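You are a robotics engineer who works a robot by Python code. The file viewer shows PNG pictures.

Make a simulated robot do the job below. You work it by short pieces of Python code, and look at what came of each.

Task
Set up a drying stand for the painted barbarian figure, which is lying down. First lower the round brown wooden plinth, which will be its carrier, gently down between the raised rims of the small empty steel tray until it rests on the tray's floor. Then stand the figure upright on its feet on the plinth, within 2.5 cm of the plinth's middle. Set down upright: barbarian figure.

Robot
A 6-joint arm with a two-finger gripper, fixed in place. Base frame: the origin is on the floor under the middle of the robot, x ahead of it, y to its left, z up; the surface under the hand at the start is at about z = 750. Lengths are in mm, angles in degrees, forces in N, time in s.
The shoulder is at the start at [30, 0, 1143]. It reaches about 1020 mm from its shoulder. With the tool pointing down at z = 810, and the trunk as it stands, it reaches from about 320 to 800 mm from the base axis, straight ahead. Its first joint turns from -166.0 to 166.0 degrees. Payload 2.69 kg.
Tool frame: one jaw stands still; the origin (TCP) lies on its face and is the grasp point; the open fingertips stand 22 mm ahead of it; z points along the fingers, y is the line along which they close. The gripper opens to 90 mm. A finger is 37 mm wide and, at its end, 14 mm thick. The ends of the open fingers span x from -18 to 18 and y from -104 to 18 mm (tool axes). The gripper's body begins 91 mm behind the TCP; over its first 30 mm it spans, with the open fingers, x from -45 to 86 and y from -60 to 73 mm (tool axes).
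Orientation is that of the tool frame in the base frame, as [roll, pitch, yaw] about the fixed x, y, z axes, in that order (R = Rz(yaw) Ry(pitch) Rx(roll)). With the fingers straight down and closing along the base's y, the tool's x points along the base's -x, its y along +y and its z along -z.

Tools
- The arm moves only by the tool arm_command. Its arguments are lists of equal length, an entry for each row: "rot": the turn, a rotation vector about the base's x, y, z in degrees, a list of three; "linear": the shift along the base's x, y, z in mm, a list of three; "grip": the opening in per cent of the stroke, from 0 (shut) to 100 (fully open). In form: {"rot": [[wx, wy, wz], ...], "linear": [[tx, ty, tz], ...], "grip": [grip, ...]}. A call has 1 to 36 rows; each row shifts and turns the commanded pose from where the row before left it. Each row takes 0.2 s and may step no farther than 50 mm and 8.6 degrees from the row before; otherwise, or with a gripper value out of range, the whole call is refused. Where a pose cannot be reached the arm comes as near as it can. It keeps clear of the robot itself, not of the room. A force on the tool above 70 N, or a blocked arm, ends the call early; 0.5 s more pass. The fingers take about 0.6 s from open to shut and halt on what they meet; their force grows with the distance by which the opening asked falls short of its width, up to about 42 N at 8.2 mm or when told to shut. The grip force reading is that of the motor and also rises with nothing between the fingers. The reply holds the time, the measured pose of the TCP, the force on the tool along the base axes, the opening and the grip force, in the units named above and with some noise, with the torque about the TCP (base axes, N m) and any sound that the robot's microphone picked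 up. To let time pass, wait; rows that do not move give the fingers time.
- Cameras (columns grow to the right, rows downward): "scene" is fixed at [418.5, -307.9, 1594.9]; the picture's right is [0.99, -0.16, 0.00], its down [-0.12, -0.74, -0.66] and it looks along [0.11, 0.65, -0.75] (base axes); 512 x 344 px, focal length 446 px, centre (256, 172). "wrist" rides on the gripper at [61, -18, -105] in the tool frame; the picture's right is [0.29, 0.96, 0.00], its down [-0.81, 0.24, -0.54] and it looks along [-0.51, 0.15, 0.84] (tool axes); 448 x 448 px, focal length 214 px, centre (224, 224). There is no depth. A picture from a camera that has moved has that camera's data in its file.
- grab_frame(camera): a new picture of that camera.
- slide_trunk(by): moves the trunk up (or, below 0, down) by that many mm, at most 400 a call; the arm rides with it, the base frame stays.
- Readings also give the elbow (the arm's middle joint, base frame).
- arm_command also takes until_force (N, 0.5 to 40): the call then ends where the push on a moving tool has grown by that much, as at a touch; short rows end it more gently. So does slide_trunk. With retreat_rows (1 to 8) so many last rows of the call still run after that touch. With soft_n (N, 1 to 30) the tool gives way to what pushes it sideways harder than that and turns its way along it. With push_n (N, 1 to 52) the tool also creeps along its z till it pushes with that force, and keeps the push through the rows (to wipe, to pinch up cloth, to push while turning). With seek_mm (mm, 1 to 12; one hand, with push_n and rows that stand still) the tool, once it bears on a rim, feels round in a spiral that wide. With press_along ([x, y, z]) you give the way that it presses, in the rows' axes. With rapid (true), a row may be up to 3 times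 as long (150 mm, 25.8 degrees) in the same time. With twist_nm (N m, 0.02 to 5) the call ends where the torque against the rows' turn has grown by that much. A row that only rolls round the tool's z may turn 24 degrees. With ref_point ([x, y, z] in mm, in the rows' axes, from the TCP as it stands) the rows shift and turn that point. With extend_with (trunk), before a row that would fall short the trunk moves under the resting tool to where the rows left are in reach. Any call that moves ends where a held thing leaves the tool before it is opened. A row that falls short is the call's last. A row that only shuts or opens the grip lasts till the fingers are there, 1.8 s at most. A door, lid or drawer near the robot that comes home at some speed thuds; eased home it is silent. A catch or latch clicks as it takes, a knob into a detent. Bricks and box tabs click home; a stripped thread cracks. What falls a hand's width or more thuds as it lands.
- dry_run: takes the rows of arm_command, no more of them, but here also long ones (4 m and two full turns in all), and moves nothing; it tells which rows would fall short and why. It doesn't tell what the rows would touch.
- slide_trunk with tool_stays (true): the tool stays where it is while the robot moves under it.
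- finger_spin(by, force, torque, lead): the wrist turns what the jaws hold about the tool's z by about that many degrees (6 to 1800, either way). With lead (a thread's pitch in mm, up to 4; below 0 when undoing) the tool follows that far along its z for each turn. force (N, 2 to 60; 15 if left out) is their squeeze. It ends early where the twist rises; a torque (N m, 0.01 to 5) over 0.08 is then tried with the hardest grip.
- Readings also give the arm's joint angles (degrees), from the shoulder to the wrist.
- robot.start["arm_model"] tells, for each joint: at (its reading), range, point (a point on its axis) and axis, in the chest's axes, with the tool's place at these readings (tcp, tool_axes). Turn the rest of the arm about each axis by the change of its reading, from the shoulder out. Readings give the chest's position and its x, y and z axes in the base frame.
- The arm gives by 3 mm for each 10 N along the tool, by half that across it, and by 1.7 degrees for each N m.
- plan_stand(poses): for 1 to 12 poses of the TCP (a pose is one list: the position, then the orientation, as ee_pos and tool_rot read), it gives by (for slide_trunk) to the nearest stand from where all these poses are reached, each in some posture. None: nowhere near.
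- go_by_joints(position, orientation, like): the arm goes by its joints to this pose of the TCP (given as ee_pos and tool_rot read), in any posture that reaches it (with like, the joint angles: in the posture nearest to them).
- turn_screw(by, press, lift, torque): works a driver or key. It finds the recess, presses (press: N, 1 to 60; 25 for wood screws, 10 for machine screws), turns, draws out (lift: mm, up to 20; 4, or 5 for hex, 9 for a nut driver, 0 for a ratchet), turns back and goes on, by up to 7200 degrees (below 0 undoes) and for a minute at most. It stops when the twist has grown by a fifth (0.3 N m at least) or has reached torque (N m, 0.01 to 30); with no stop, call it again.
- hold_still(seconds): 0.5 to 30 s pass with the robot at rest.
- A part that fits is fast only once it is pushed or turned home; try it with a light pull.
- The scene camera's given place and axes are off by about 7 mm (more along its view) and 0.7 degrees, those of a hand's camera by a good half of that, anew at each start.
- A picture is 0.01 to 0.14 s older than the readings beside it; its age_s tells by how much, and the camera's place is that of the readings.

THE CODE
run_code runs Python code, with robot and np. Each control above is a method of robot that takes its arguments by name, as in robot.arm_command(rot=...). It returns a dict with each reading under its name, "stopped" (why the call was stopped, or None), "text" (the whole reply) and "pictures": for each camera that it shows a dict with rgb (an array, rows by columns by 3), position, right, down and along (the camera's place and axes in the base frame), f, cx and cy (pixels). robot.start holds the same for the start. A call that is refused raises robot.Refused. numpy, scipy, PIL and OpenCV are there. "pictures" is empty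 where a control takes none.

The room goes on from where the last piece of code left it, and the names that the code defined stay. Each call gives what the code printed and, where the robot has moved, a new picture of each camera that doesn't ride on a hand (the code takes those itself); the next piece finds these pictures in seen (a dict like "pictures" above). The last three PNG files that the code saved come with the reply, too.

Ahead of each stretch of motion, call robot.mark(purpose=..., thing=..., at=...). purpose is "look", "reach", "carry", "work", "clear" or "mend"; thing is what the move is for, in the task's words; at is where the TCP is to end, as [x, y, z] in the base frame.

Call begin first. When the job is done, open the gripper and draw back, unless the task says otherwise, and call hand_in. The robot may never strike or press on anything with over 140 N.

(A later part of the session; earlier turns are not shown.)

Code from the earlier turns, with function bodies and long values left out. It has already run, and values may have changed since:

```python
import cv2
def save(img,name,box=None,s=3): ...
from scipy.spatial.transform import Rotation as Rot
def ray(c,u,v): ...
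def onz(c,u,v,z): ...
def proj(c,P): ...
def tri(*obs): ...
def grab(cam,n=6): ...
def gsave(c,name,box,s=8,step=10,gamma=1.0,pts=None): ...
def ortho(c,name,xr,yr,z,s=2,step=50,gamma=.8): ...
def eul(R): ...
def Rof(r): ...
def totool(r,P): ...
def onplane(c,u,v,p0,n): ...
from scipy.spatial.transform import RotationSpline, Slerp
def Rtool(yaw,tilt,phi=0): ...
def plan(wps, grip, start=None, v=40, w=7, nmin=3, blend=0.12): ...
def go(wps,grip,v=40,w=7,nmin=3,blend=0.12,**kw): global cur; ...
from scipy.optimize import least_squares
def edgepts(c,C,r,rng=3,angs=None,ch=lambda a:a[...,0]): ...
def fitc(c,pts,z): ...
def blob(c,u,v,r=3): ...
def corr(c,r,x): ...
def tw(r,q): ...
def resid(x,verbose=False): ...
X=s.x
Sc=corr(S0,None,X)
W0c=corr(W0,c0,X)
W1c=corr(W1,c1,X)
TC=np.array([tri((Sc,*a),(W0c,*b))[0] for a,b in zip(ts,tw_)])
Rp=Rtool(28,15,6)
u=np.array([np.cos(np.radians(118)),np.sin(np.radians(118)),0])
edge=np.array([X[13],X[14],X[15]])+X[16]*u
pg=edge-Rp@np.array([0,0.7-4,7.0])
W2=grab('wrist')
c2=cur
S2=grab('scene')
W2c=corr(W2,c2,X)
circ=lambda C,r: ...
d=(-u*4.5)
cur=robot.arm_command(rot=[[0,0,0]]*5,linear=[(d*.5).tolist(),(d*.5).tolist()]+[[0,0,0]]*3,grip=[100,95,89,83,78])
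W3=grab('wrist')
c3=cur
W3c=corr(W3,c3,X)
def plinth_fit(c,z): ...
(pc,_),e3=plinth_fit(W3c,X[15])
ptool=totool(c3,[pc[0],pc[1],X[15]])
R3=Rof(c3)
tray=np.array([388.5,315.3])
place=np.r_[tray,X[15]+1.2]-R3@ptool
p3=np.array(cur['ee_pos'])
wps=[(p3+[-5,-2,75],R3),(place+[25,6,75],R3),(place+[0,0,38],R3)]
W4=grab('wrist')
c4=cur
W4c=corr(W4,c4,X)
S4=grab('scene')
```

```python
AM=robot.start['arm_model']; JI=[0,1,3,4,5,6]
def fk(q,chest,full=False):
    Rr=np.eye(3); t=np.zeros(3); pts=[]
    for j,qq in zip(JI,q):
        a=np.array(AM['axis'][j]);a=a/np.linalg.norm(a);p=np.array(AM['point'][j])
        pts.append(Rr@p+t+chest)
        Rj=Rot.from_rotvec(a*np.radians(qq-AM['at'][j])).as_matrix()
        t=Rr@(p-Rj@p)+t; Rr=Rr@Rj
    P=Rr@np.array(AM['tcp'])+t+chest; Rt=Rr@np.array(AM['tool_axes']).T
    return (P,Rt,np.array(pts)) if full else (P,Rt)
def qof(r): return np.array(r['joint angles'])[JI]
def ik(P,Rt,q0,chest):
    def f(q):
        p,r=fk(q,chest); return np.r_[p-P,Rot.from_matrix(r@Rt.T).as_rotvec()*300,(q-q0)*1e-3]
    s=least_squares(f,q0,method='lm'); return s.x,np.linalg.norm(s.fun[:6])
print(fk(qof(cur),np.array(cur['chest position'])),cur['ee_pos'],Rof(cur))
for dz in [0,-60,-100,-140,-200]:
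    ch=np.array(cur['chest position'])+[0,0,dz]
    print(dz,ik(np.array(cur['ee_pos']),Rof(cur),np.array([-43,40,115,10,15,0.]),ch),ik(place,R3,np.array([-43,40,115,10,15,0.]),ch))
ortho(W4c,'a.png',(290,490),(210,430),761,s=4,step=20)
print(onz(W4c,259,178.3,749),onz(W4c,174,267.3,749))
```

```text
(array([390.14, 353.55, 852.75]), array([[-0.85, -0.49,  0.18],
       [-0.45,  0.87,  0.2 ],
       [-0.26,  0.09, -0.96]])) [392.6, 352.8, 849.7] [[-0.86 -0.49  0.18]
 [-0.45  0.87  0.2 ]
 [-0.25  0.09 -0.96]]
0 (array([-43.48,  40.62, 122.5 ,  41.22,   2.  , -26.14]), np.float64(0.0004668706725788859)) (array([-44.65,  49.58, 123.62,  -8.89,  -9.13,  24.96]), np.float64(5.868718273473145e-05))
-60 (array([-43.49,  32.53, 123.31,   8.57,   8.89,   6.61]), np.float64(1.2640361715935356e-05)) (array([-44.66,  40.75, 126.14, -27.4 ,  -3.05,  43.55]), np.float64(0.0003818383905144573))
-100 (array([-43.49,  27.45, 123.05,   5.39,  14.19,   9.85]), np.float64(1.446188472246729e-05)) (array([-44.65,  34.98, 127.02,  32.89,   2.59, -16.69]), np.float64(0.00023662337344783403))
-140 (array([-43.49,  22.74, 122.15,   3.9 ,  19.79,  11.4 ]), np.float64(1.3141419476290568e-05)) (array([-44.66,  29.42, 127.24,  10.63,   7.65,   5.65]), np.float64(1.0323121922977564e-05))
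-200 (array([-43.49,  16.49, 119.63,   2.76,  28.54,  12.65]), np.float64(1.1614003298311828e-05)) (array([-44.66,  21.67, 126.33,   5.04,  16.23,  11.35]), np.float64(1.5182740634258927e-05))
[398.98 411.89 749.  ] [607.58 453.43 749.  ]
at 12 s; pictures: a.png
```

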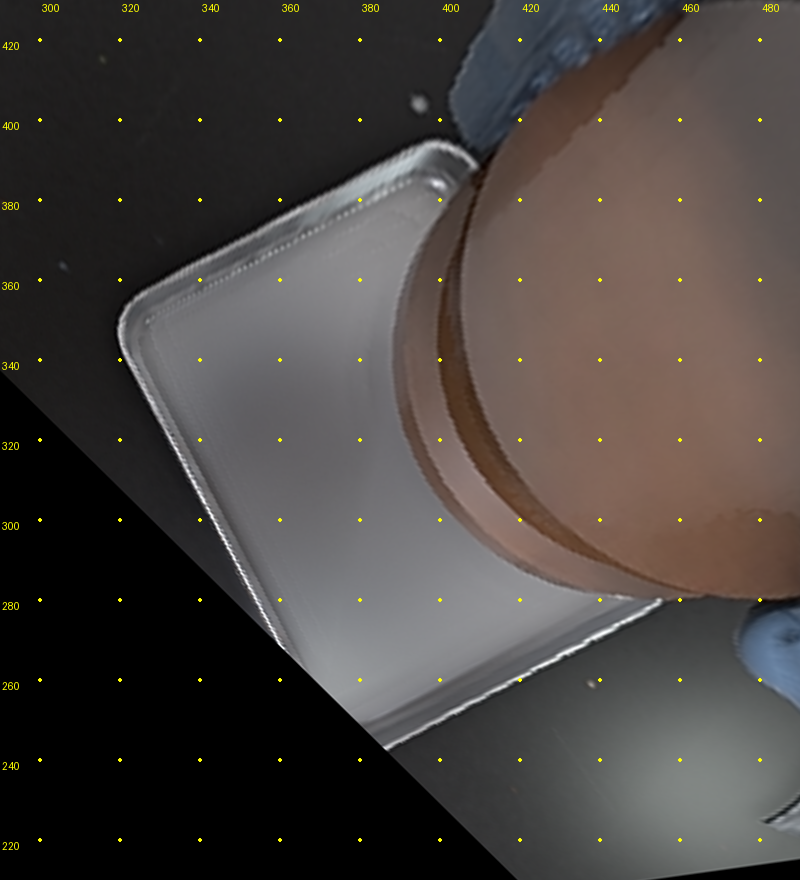

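```python
tray=np.array([389.7,318.2])
ptool=np.array([-0.1,-36.6,2.9])
place=np.r_[tray,X[15]+1.2]-R3@ptool
robot.mark(purpose='carry',thing='round brown wooden plinth',at=place.round().tolist())
cur=robot.slide_trunk(by=-190,tool_stays=True);print(cur['text'])
def go(wps,grip,v=40,w=7,nmin=3,blend=0.12,**kw):
    global cur
    rows=plan(wps,grip,v=v,w=w,nmin=nmin,blend=blend)
    t=robot.dry_run(**rows)['text']
    if 'every row is in reach' not in t: raise RuntimeError('not moved: '+t)
    cur=robot.arm_command(**rows,**kw); print(cur['text']); return cur
go([(place+[0,0,42],R3),(place+[0,0,17],R3)],78,v=14,blend=.2)
W5=grab('wrist');c5=cur;W5c=corr(W5,c5,X);S5=grab('scene')
pcn=tw(c5,ptool);print(pcn)
gsave(W5c,'a.png',(0,0,360,300),s=4,gamma=.7,step=20,pts=circ([pcn[0],pcn[1],750],40.3))
ortho(W5c,'b.png',(290,490),(210,430),761,s=4,step=20)
```

```text
t: 16.4
ee_pos: [391.7, 352.5, 850.2]
tool_rot: [174.1, 15.0, -152.1]
wrist_force: [1.2, -1.2, -0.3]
ft_torque: [0.04, 0.03, 0.0]
gripper_width: 76.7
grip_force: 39.9
joint angles: [-43.6, 17.1, 0.0, 121.0, 3.8, 25.9, 11.8]
elbow: [143.7, 107.5, 1329.4]
trunk travel left (down, up): [-21.0, 519.0]
chest position: [2.4, 1.9, 954.6]
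chest axes: [[1.0, 0.0, -0.002], [0.0, 1.0, -0.0015], [0.002, 0.0015, 1.0]]
t: 18.1
ee_pos: [370.9, 348.4, 795.2]
tool_rot: [174.1, 14.9, -152.1]
wrist_force: [0.3, -0.2, -1.3]
ft_torque: [0.0, -0.02, 0.01]
gripper_width: 76.7
grip_force: 39.9
joint angles: [-45.1, 21.1, 0.0, 126.0, 4.3, 16.8, 12.4]
elbow: [158.2, 130.6, 1319.8]
joints allow a turn about the tool's z of: [160.0, -180.0]
trunk travel left (down, up): [-21.0, 519.0]
chest position: [2.5, 2.0, 954.6]
chest axes: [[1.0, 0.0, -0.002], [0.0, 1.0, -0.0017], [0.002, 0.0017, 1.0]]
[389.39 317.33 788.8 ]
at 18 s; pictures: scene, a.png, b.png
```

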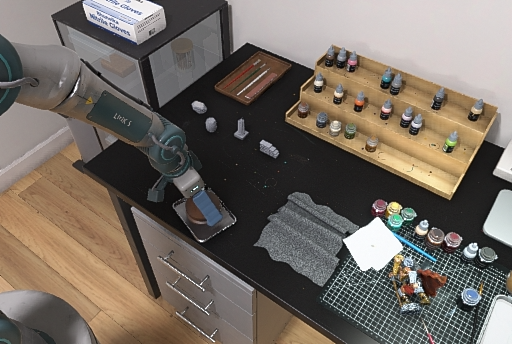

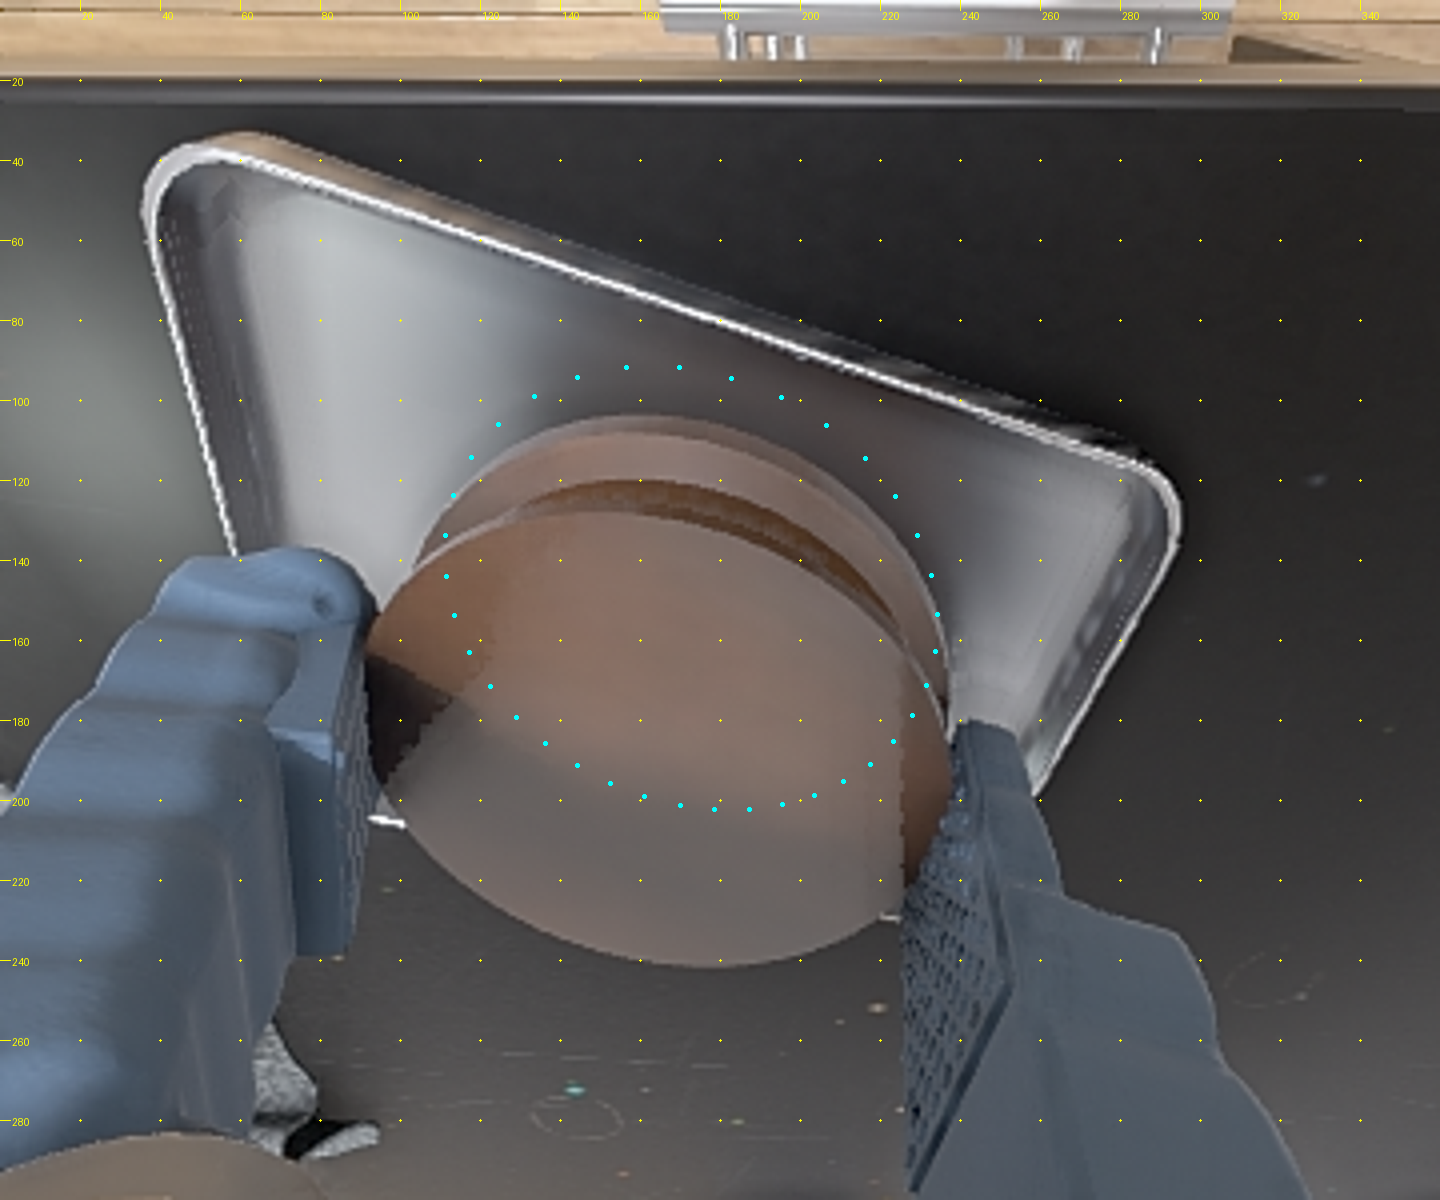

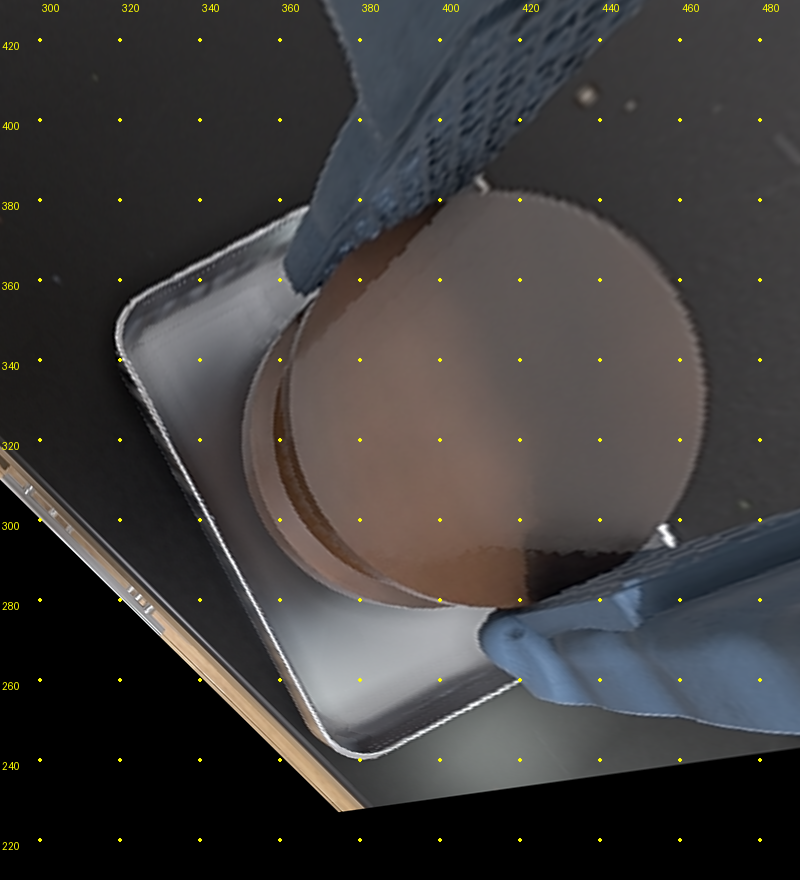

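```python
steps=[3,3,3,2,1.5,1.5,1.5,1.5,1.5,1.5]
cur=robot.arm_command(rot=[[0,0,0]]*len(steps),linear=[[0,0,-s] for s in steps],grip=[78]*len(steps),until_force=3);print(cur['text'])
W6=grab('wrist');c6=cur;W6c=corr(W6,c6,X)
print(tw(cur,ptool))
gsave(W6c,'a.png',(0,0,360,300),s=4,gamma=.7,step=20)
```

```text
t: 20.3
ee_pos: [370.5, 349.6, 781.2]
tool_rot: [174.1, 14.9, -152.1]
wrist_force: [0.3, 0.0, -0.8]
ft_torque: [0.02, -0.02, 0.01]
gripper_width: 76.7
grip_force: 40.3
joint angles: [-45.1, 22.9, 0.0, 126.2, 4.9, 14.7, 11.9]
elbow: [168.1, 138.9, 1314.5]
joints allow a turn about the tool's z of: [160.0, -180.0]
trunk travel left (down, up): [-24.0, 516.0]
chest position: [2.4, 1.9, 954.5]
chest axes: [[1.0, 0.0, -0.002], [0.0, 1.0, -0.0016], [0.002, 0.0016, 1.0]]
stopped in row 9: the force on the tool changed by as much as was asked; the commanded pose now lies on the row's line, as far along as the tool got
[388.99 318.53 774.8 ]
at 20 s; pictures: scene, a.png
```

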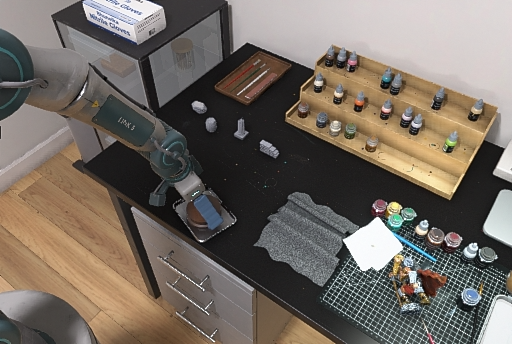

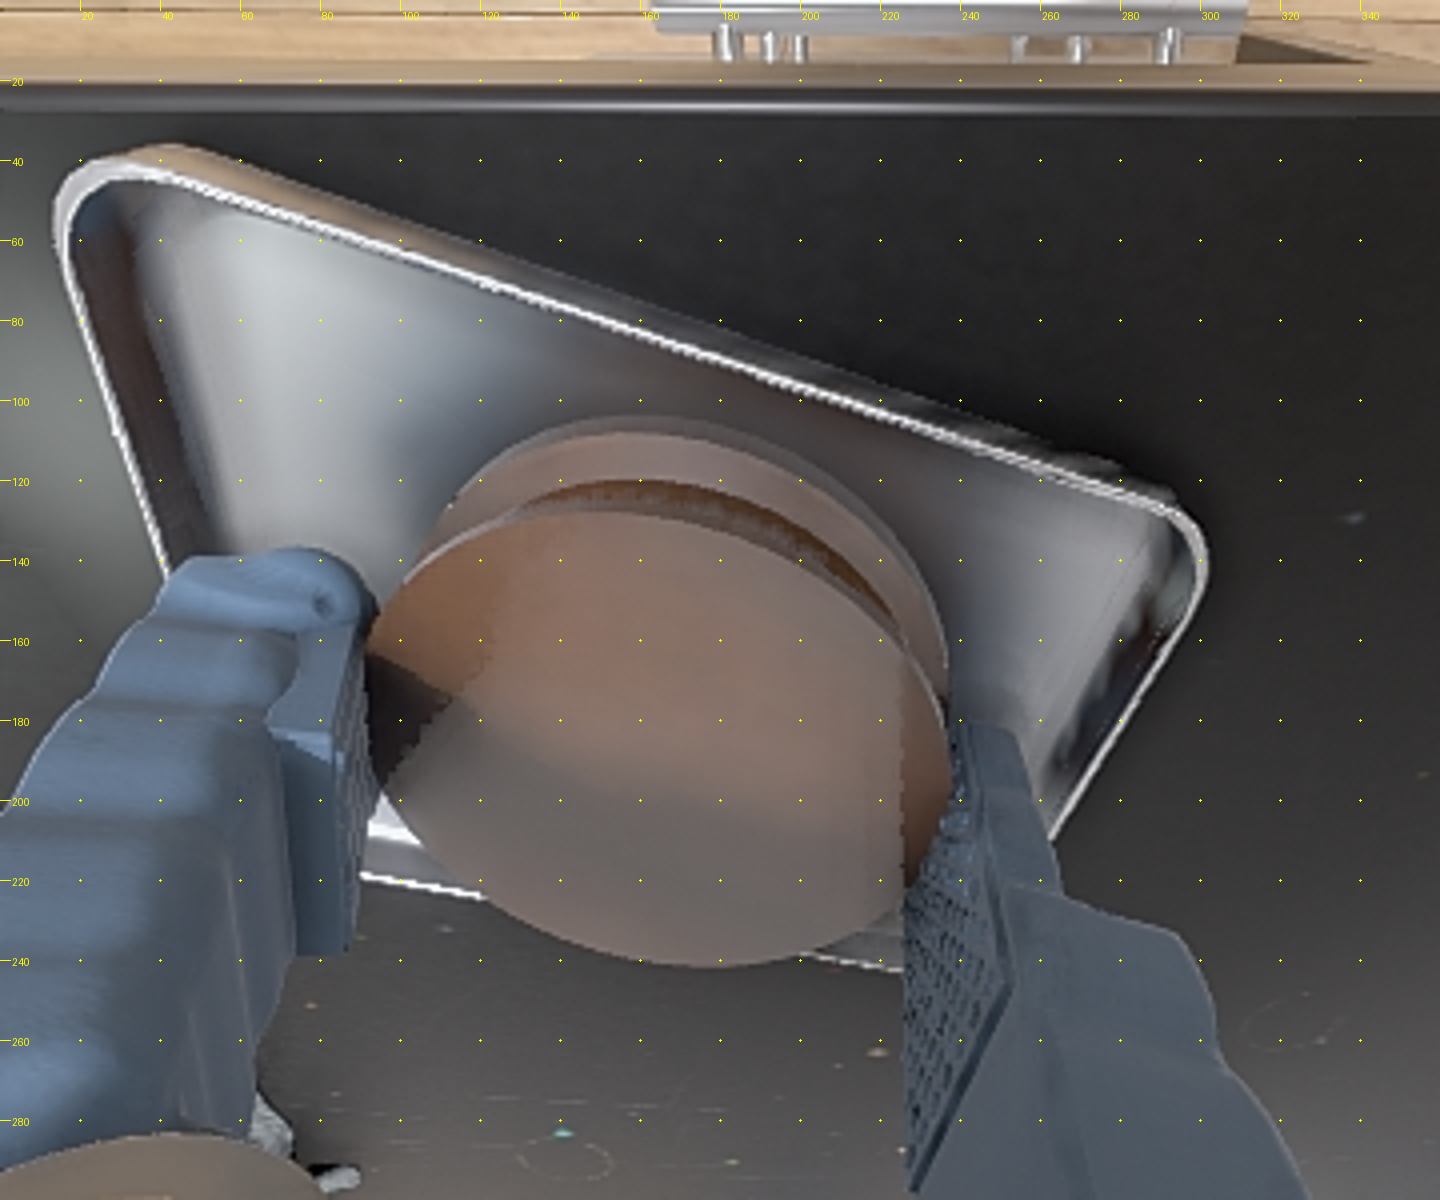

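```python
fig=np.array([797,70,770.])
Rl=Rtool(52,22,-8); pl=fig-Rl@np.array([12,-62,98.])
print(pl,pl+Rl@[56,-21,-105],[(pl+Rl@q).round() for q in ([16,0,22],[16,-100,8])])
p6=np.array(cur['ee_pos'])
wps=[(p6+u*3+[0,0,85],R3),(np.array([560,215,900.]),Rtool(40,14,0)),(pl,Rl)]
rows=plan(wps,100,start=(p6+u*2.5,R3),v=34,blend=.07)
q=qof(cur);ch=np.array(cur['chest position'])
for a,b in wps:
    q,e=ik(a,b,q,ch);print(q,e)
print(robot.dry_run(**rows)['text'],np.array(rows['linear'][:5]))
```

```text
[724.33  98.86 856.47] [672.58  22.59 934.61] [array([723.,  92., 830.]), array([793.,  24., 856.])]
[-45.59  14.1  122.5    2.49  27.58  14.87] 5.476297725960404e-06
[-20.16  22.16 103.46   7.04  41.5  -24.59] 2.169408818370264e-05
[ -4.64  38.22  85.55  17.34  36.51 -58.  ] 1.947186339406069e-05
every row is in reach [[ -0.03   0.06  11.01]
 [ -0.06   0.11  22.02]
 [  2.08  -1.4   30.71]
 [ 12.4   -8.86  19.74]
 [ 23.22 -16.68   8.23]]
at 20 s; pictures: scene
```

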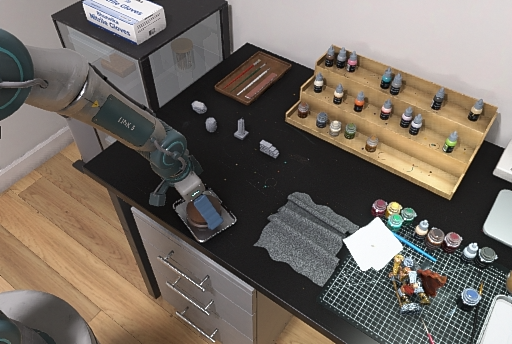

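```python
robot.mark(purpose='clear',thing='round brown wooden plinth',at=(p6+u*2.5+[0,0,35]).round().tolist())
lin=[[0,0,0],[0,0,0],(u*1.2).tolist(),(u*1.3+[0,0,1]).tolist(),[0,0,6],[0,0,12],[0,0,16]]
cur=robot.arm_command(rot=[[0,0,0]]*7,linear=lin,grip=[88,93,93,93,93,93,100]);print(cur['text'])
W7=grab('wrist');c7=cur;W7c=corr(W7,c7,X)
gsave(W7c,'c.png',(0,0,360,300),s=3,gamma=.7,step=20)
robot.mark(purpose='reach',thing='barbarian figure',at=pl.round().tolist())
p7=np.array(cur['ee_pos'])
go([(p7+[25,-15,45],R3),(np.array([560,215,890.]),Rtool(40,14,0)),(pl,Rl)],100,v=34,blend=.15)
W8=grab('wrist',12);c8=cur;W8c=corr(W8,c8,X);S8=grab('scene')
gsave(W8c,'a.png',(0,0,448,448),s=2,gamma=.8,step=20)
gsave(W8c,'b.png',(70,50,260,230),s=7,gamma=.8)
```

```text
t: 23.2
ee_pos: [368.4, 350.4, 816.3]
tool_rot: [174.3, 14.8, -152.2]
wrist_force: [-0.3, 0.6, 1.2]
ft_torque: [0.01, -0.01, 0.01]
gripper_width: 90.0
grip_force: 0.0
joint angles: [-45.5, 18.9, 0.0, 125.2, 3.3, 20.0, 14.0]
elbow: [147.3, 121.5, 1324.1]
joints allow a turn about the tool's z of: [160.0, -180.0]
trunk travel left (down, up): [-24.0, 516.0]
chest position: [2.3, 1.9, 954.6]
chest axes: [[1.0, 0.0, -0.0019], [0.0, 1.0, -0.0016], [0.0019, 0.0016, 1.0]]
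t: 27.0
ee_pos: [727.4, 97.0, 854.2]
tool_rot: [-171.9, 22.0, -127.7]
wrist_force: [0.5, 0.2, 0.4]
ft_torque: [0.01, 0.03, 0.01]
gripper_width: 90.0
grip_force: 0.1
joint angles: [-4.5, 38.0, 0.0, 85.6, 17.7, 36.5, -58.7]
elbow: [311.6, 21.3, 1251.2]
joints allow a turn about the tool's z of: [230.0, -110.0]
trunk travel left (down, up): [-24.0, 516.0]
chest position: [4.7, 0.9, 955.5]
chest axes: [[1.0, 0.0, -0.0036], [0.0, 1.0, -0.0003], [0.0036, 0.0003, 1.0]]
at 27 s; pictures: scene, c.png, a.png, b.png
```

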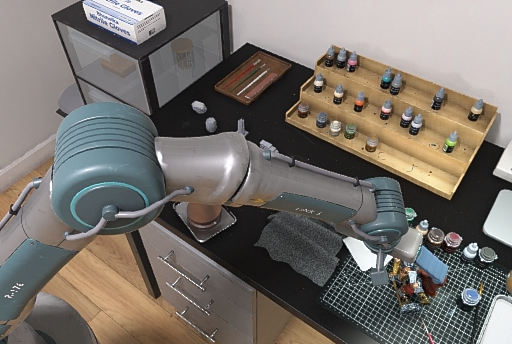

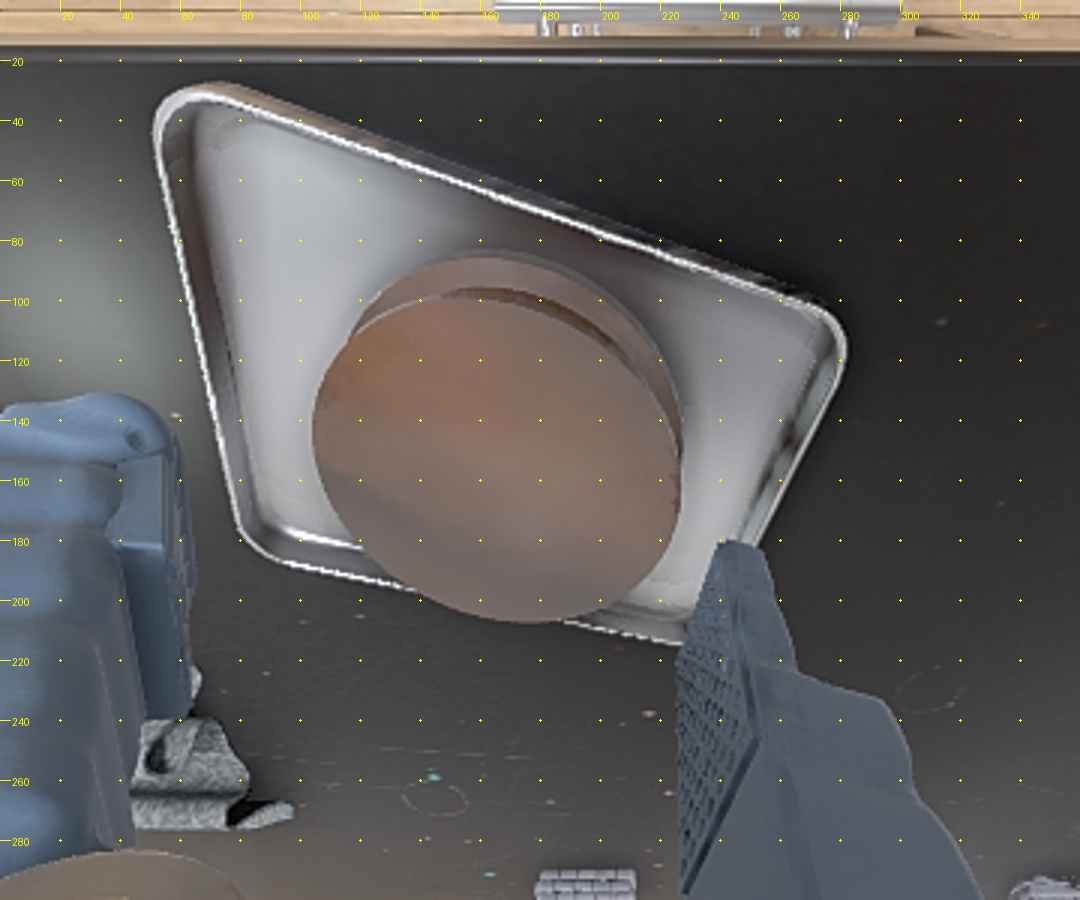

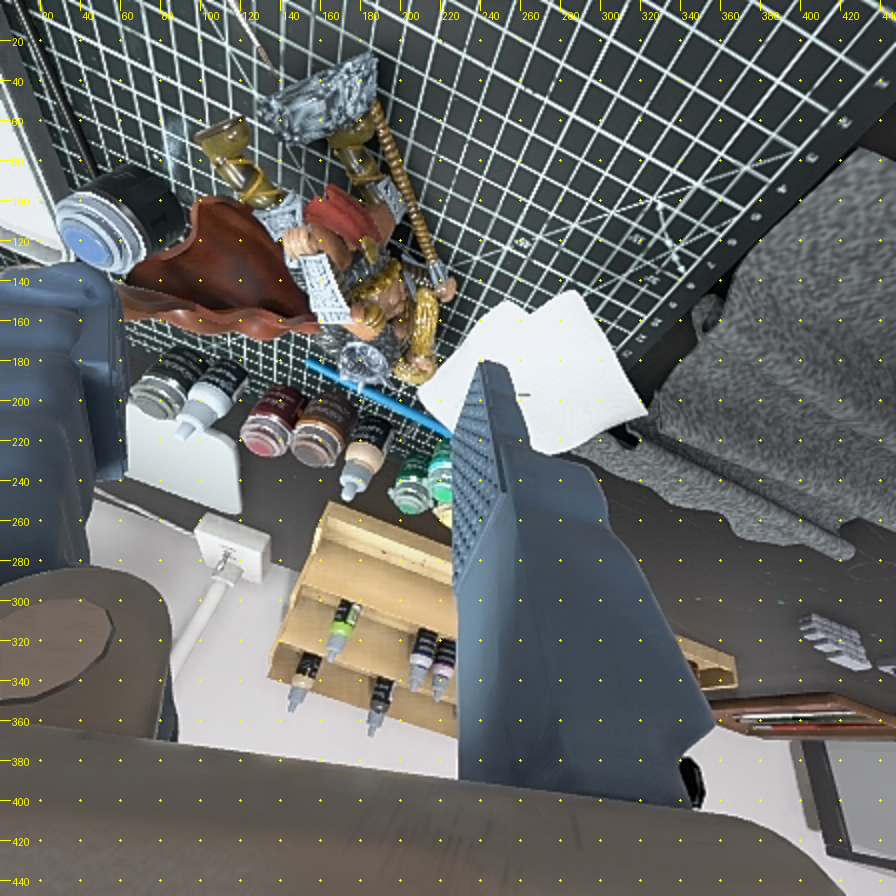

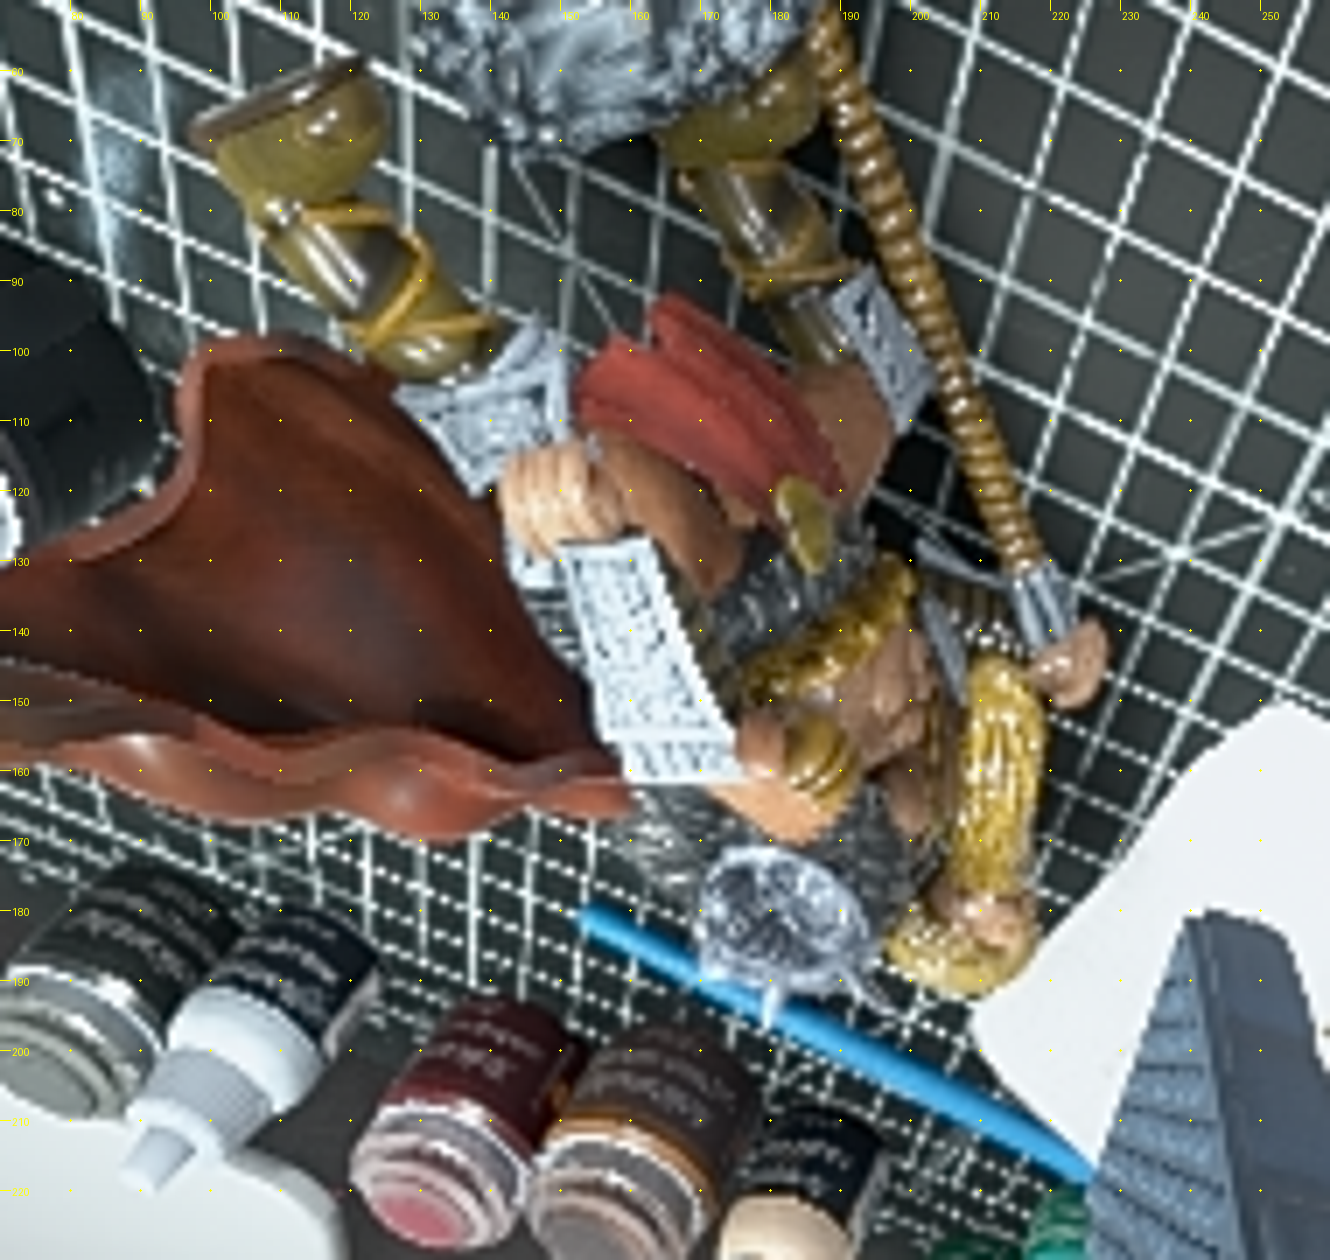

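```python
def virt(c,target,up,mmpp=0.16,size=(1000,1000)):
    p=np.array(c['position']); a=np.array(target,float)-p; D=np.linalg.norm(a); a/=D
    dn=-(np.array(up,float)-a*(a@up)); dn/=np.linalg.norm(dn); rt=np.cross(dn,a)
    v=dict(position=p,along=a,down=dn,right=rt,f=D/mmpp,cx=size[0]/2,cy=size[1]/2)
    U,V=np.meshgrid(np.arange(size[0])+.5,np.arange(size[1])+.5)
    P=p+a+rt*((U-v['cx'])/v['f'])[...,None]+dn*((V-v['cy'])/v['f'])[...,None]
    uv=proj(c,P).astype(np.float32)-.5
    v['rgb']=cv2.remap(np.asarray(c['rgb'],np.float32),uv[...,0],uv[...,1],cv2.INTER_LANCZOS4).clip(0,255)
    return v
ctr=[800,70,775]
V8=virt(W8c,ctr,[0,1,0]);VS=virt(Sc,ctr,[0,1,0]);V0=virt(W0c,ctr,[0,1,0])
gsave(V8,'a.png',(0,0,1000,1000),s=1,step=50,gamma=.8)
gsave(VS,'b.png',(0,0,1000,1000),s=1,step=50,gamma=.8)
gsave(V0,'c.png',(0,0,1000,1000),s=1,step=50,gamma=.8)
print(V8['along'],VS['along'],V0['along'])
print(onz(W8c,261.5,197,752.3),tri((W8c,152.5,180.5),(Sc,436.5,260.8),(W0c,90.5,307.5)))
for W_ in (W1c,W4c,W7c): print(proj(W_,ctr))
```

```text
[ 0.6   0.23 -0.76] [ 0.39  0.38 -0.84] [ 0.77 -0.36 -0.53]
[746.59 177.91 752.3 ] (array([865.9, 118.1, 757.8]), [array([-1.9, -0.9]), array([-0.9, -0.5]), array([ 0.3, -0.1])])
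[-847.7  -447.15]
[-229.64  225.66]
[-267.21  265.91]
at 27 s; pictures: a.png, b.png, c.png
```

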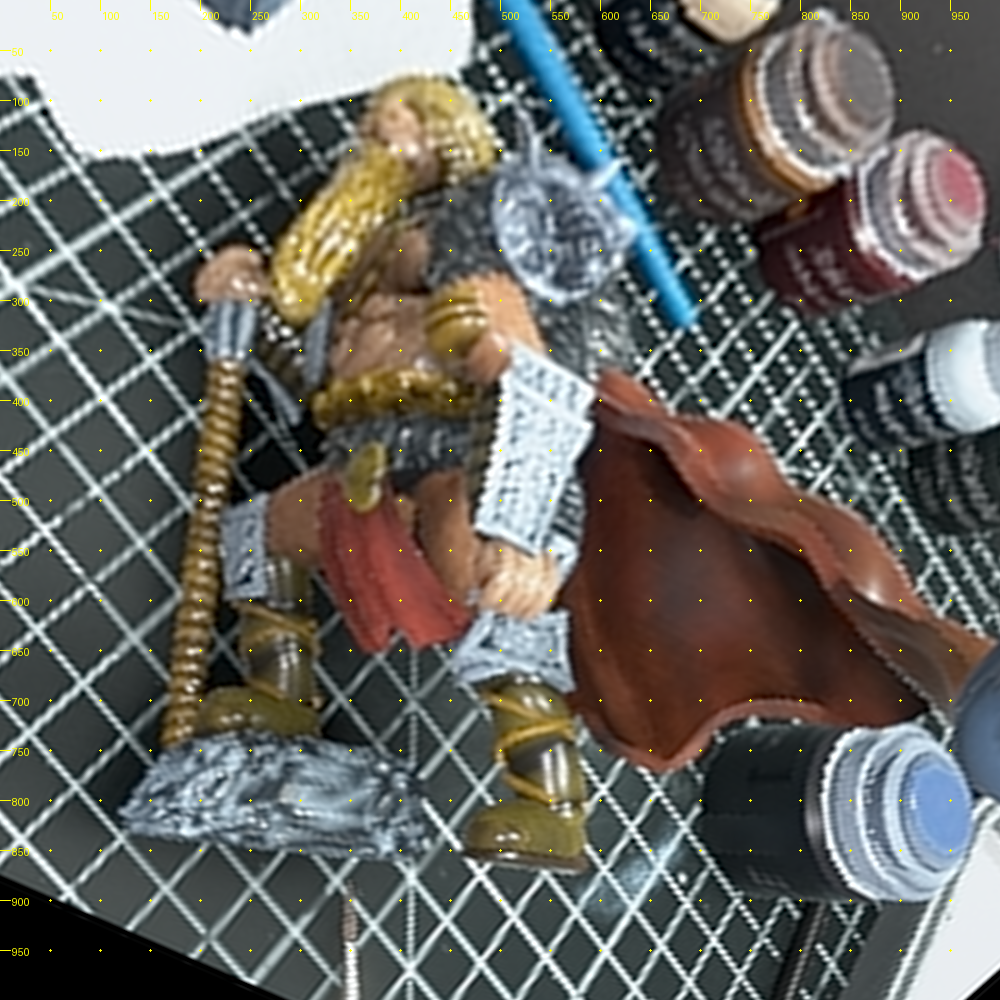

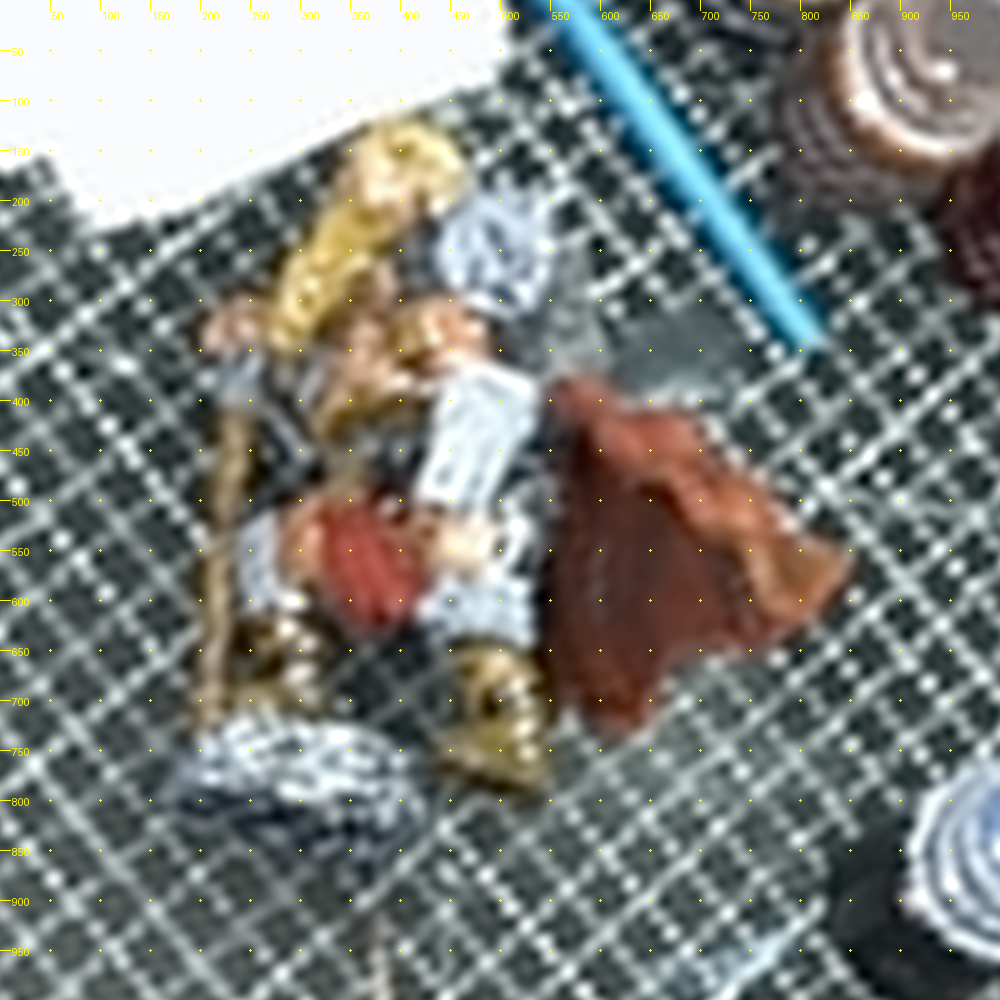

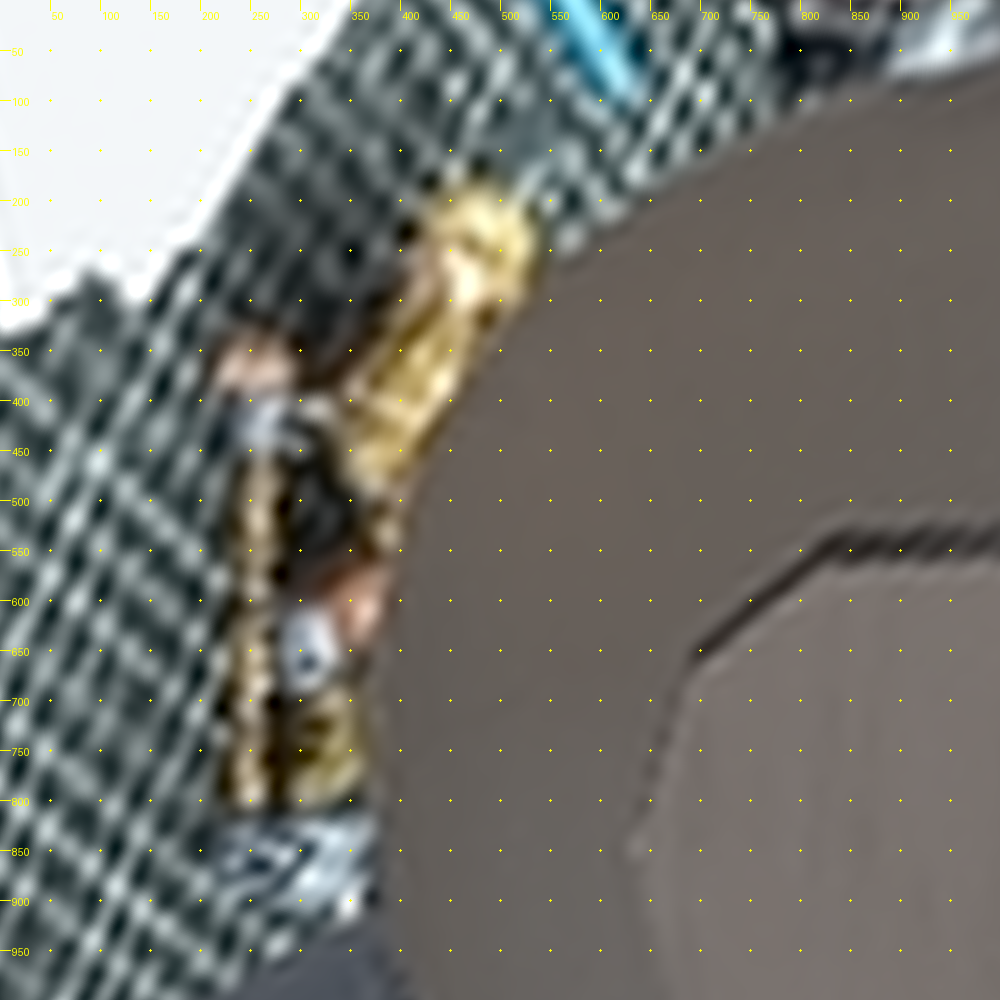

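```python
def shifted(c,d):
    c=dict(c);c['position']=np.array(c['position'])+d;return c
def reg(ca,cb,xr,yr,z=752):
    a=ortho(ca,None,xr,yr,z,s=2).mean(2).astype(np.float32);b=ortho(cb,None,(xr[0]-5,xr[1]+5),(yr[0]-5,yr[1]+5),z,s=2).mean(2).astype(np.float32)
    m=cv2.matchTemplate(cv2.GaussianBlur(b,(0,0),1),cv2.GaussianBlur(a,(0,0),2),cv2.TM_CCOEFF_NORMED)
    m=cv2.resize(m,None,fx=5,fy=5,interpolation=cv2.INTER_CUBIC); i,j=np.unravel_index(m.argmax(),m.shape)
    return -np.array([((j+.5)/5-.5-10)/2,-((i+.5)/5-.5-10)/2]),m.max().round(2)
for xr,yr in [((690,745),(20,140)),((700,760),(100,180)),((850,890),(-10,35)),((820,850),(125,150))]: print(xr,yr,reg(W8c,Sc,xr,yr),reg(W8c,W0c,xr,yr))
dS=np.r_[reg(W8c,Sc,(690,745),(20,140))[0],0];d0=np.r_[reg(W8c,W0c,(690,745),(20,140))[0],0]
VS2=shifted(VS,dS);V02=shifted(V0,d0)
F={'rhand':[(232,274),(232,325),(253,365)],'pommel':[(227,333),(238,380),(255,425)],'handlebot':[(178,742),(208,730),(248,812)],'beardtip':[(295,305),(285,335),(368,470)],
'headc':[(428,130),(405,168),(475,245)],'face':[(397,130),(375,180),(450,265)],'pauld':[(562,228),(495,252)],'rknee':[(245,550),(258,560),(310,645)],'lhand':[(520,585),(465,543)],'brTL':[(514,345),(460,360)],'brTR':[(598,388),(535,385)],'brBL':[(476,530),(415,497)],'brBR':[(540,555),(487,508)],
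'heel':[(588,868),(552,792)],'toe':[(465,855),(432,768)],'rockL':[(122,825),(158,805),(200,880)],'rockR':[(430,845),(425,820)],'capebot':[(662,770),(620,738)],'capetop':[(610,375),(565,382)],'capeknob':[(740,420),(680,405)],'loin':[(372,648),(360,628)],'armband':[(457,320),(420,340)],'lknee':[(515,650),(475,610)]}
P3={}
for k,v in F.items():
    P3[k],e=tri(*[(c,*uv) for c,uv in zip([V8,VS2,V02],v)]);print(k,P3[k],e)
```

```text
(690, 745) (20, 140) (array([-1.6,  3.3]), np.float32(0.9)) (array([0.3, 1.8]), np.float32(0.87))
(700, 760) (100, 180) (array([-1.3,  3.3]), np.float32(0.88)) (array([0.1, 2.5]), np.float32(0.86))
(850, 890) (-10, 35) (array([-1.2,  3.3]), np.float32(0.72)) (array([5.2, 5.2]), np.float32(0.3))
(820, 850) (125, 150) (array([ 4. , -1.2]), np.float32(0.36)) (array([-5.2, -1.2]), np.float32(0.19))
rhand [759.  103.5 757.8] [array([-4.7,  0.9]), array([ 2.4, -0. ]), array([ 2.2, -1.3])]
pommel [759.4  93.8 757.8] [array([-0.5,  1.2]), array([-2.3,  0.8]), array([ 2.8, -2.1])]
handlebot [754.1  31.4 759.8] [array([-1.2, -1.7]), array([-5.7,  5.5]), array([ 6.6, -4.3])]
beardtip [758.3  91.6 780.3] [array([-3.6, -2.7]), array([-1.2,  5.1]), array([ 4.8, -2.9])]
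headc [777.  122.8 786.1] [array([-1.8, -2.4]), array([3., 1.]), array([-1.1,  1.1])]
face [772.1 120.8 785. ] [array([-1.9,  2.1]), array([ 2. , -2.8]), array([-0.4,  0.9])]
pauld [779.1  96.4 814.8] [array([ 0. , -0.8]), array([0.1, 0.7])]
rknee [759.8  58.8 767. ] [array([ 1.2, -3.8]), array([-1.5,  3.3]), array([0.8, 0.4])]
lhand [776.5  49.4 809.1] [array([ 1.1, -1.2]), array([-0.8,  1. ])]
brTL [776.5  81.1 807.6] [array([-1.,  3.]), array([ 0.6, -2.6])]
brTR [786.8  76.3 812.8] [array([-0. ,  0.1]), array([ 0. , -0.1])]
brBL [767.   54.5 812.1] [array([-0.7,  0.7]), array([ 0.5, -0.6])]
brBR [778.5  53.8 811.6] [array([ 5.6, -6.7]), array([-4.2,  5.8])]
heel [794.8  14.5 800.9] [array([ 2.1, -1.5]), array([-1.8,  1.4])]
toe [775.9  16.4 798.7] [array([ 0.8, -0.5]), array([-0.7,  0.4])]
rockL [748.7  20.  754. ] [array([-3.7, -1.9]), array([-3. ,  5.2]), array([ 6.1, -3.8])]
rockR [785.1  16.7 777. ] [array([-3.3,  1.7]), array([ 3. , -1.6])]
capebot [807.7  26.5 800.8] [array([-5.8,  5.8]), array([ 5. , -5.5])]
capetop [795.2  81.4 806. ] [array([-0.8,  2.3]), array([ 0.5, -2.1])]
capeknob [809.4  75.1 817.5] [array([ 0.2, -0.6]), array([-0.1,  0.6])]
loin [769.8  43.1 785.2] [array([-0.6,  0.3]), array([ 0.5, -0.3])]
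armband [773.3  86.7 799.5] [array([-0.,  0.]), array([ 0., -0.])]
lknee [782.   42.3 801.2] [array([ 0.3, -0.3]), array([-0.3,  0.3])]
at 27 s; pictures: none, as the robot has not moved
```

```python
Rg=Rtool(85,-25,0); pgf=np.array([752,95,790.]); pre=pgf-Rg[:,2]*80
ch=np.array(cur['chest position'])
def track(q,pa,Ra,pb,Rb,ch,n=20):
    sl=Slerp([0,1],Rot.from_matrix([Ra,Rb])); qs=[];es=[]
    for t in np.linspace(0,1,n):
        q,e=ik(pa+(pb-pa)*t,sl(t).as_matrix(),q,ch);qs.append(q);es.append(e)
    return np.array(qs),max(es)
qs,e=track(qof(cur),np.array(cur['ee_pos']),Rof(cur),pre,Rg,ch);print(qs[-1],e)
qpre=qs[-1];print(ik(pgf,Rg,qpre,ch))
for psi in [30,45,60,75,90,105,120]:
    Rpl=Rtool(psi,65,0); ppl=np.array([389,318,870.])+Rpl[:,1]*25
    qs,e=track(qpre,pre,Rg,ppl,Rpl,ch);print(psi,qs[-1],abs(qs[:,4]).min().round(),qs[:,5].min().round(),round(e,2))
```

```text
[-17.47  67.4   28.44 -23.1   94.03 -67.18] 1.144045783313022e-05
(array([-15.09,  65.83,  42.75, -23.73,  81.41, -64.26]), np.float64(1.6521872936954844e-05))
30 [ -56.06   18.42  149.85  209.28   54.49 -186.35] 4.0 -194.0 0.0
45 [ -44.74   17.21  152.83  179.73   54.93 -179.97] 14.0 -180.0 0.0
60 [ -32.57   17.66  151.71  149.62   55.57 -174.07] 25.0 -174.0 0.0
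75 [ -22.99   19.68  146.81  121.8    57.13 -167.29] 35.0 -167.0 0.0
90 [ -17.33   22.94  139.25   98.34   60.92 -160.4 ] 45.0 -160.0 0.0
105 [ -15.04   27.02  130.13   79.71   67.02 -154.95] 55.0 -155.0 0.0
120 [ -15.15   31.59  120.19   65.16   74.76 -151.62] 63.0 -152.0 0.0
at 27 s; pictures: none, as the robot has not moved
```

```python
Rg=Rtool(87,-22,-2); pgf=np.array([750,95,790.]); pre=pgf-Rg[:,2]*72
robot.mark(purpose='reach',thing='barbarian figure',at=pgf.round().tolist())
go([(pre,Rg)],100,v=25,w=6)
W9=grab('wrist',12);c9=cur;W9c=corr(W9,c9,X);S9=grab('scene')
gsave(W9c,'a.png',(0,0,448,448),s=2,gamma=.8,step=20)
V9=virt(W9c,[795,70,785],[0,1,0])
gsave(V9,'b.png',(0,0,1000,1000),s=1,step=50,gamma=.8,pts=list(P3.values()))
```

```text
t: 29.8
ee_pos: [749.1, 124.1, 859.0]
tool_rot: [-177.9, -21.9, -93.2]
wrist_force: [0.4, -0.1, -0.5]
ft_torque: [0.01, 0.04, -0.01]
gripper_width: 90.0
grip_force: 0.0
joint angles: [-16.7, 59.0, 0.0, 44.1, -21.5, 82.8, -66.6]
elbow: [383.3, 105.8, 1129.5]
joints allow a turn about the tool's z of: [240.0, -100.0]
trunk travel left (down, up): [-24.0, 516.0]
chest position: [4.3, 0.8, 955.5]
chest axes: [[1.0, 0.0, -0.0042], [0.0, 1.0, -0.001], [0.0042, 0.001, 1.0]]
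at 30 s; pictures: scene, a.png, b.png
```

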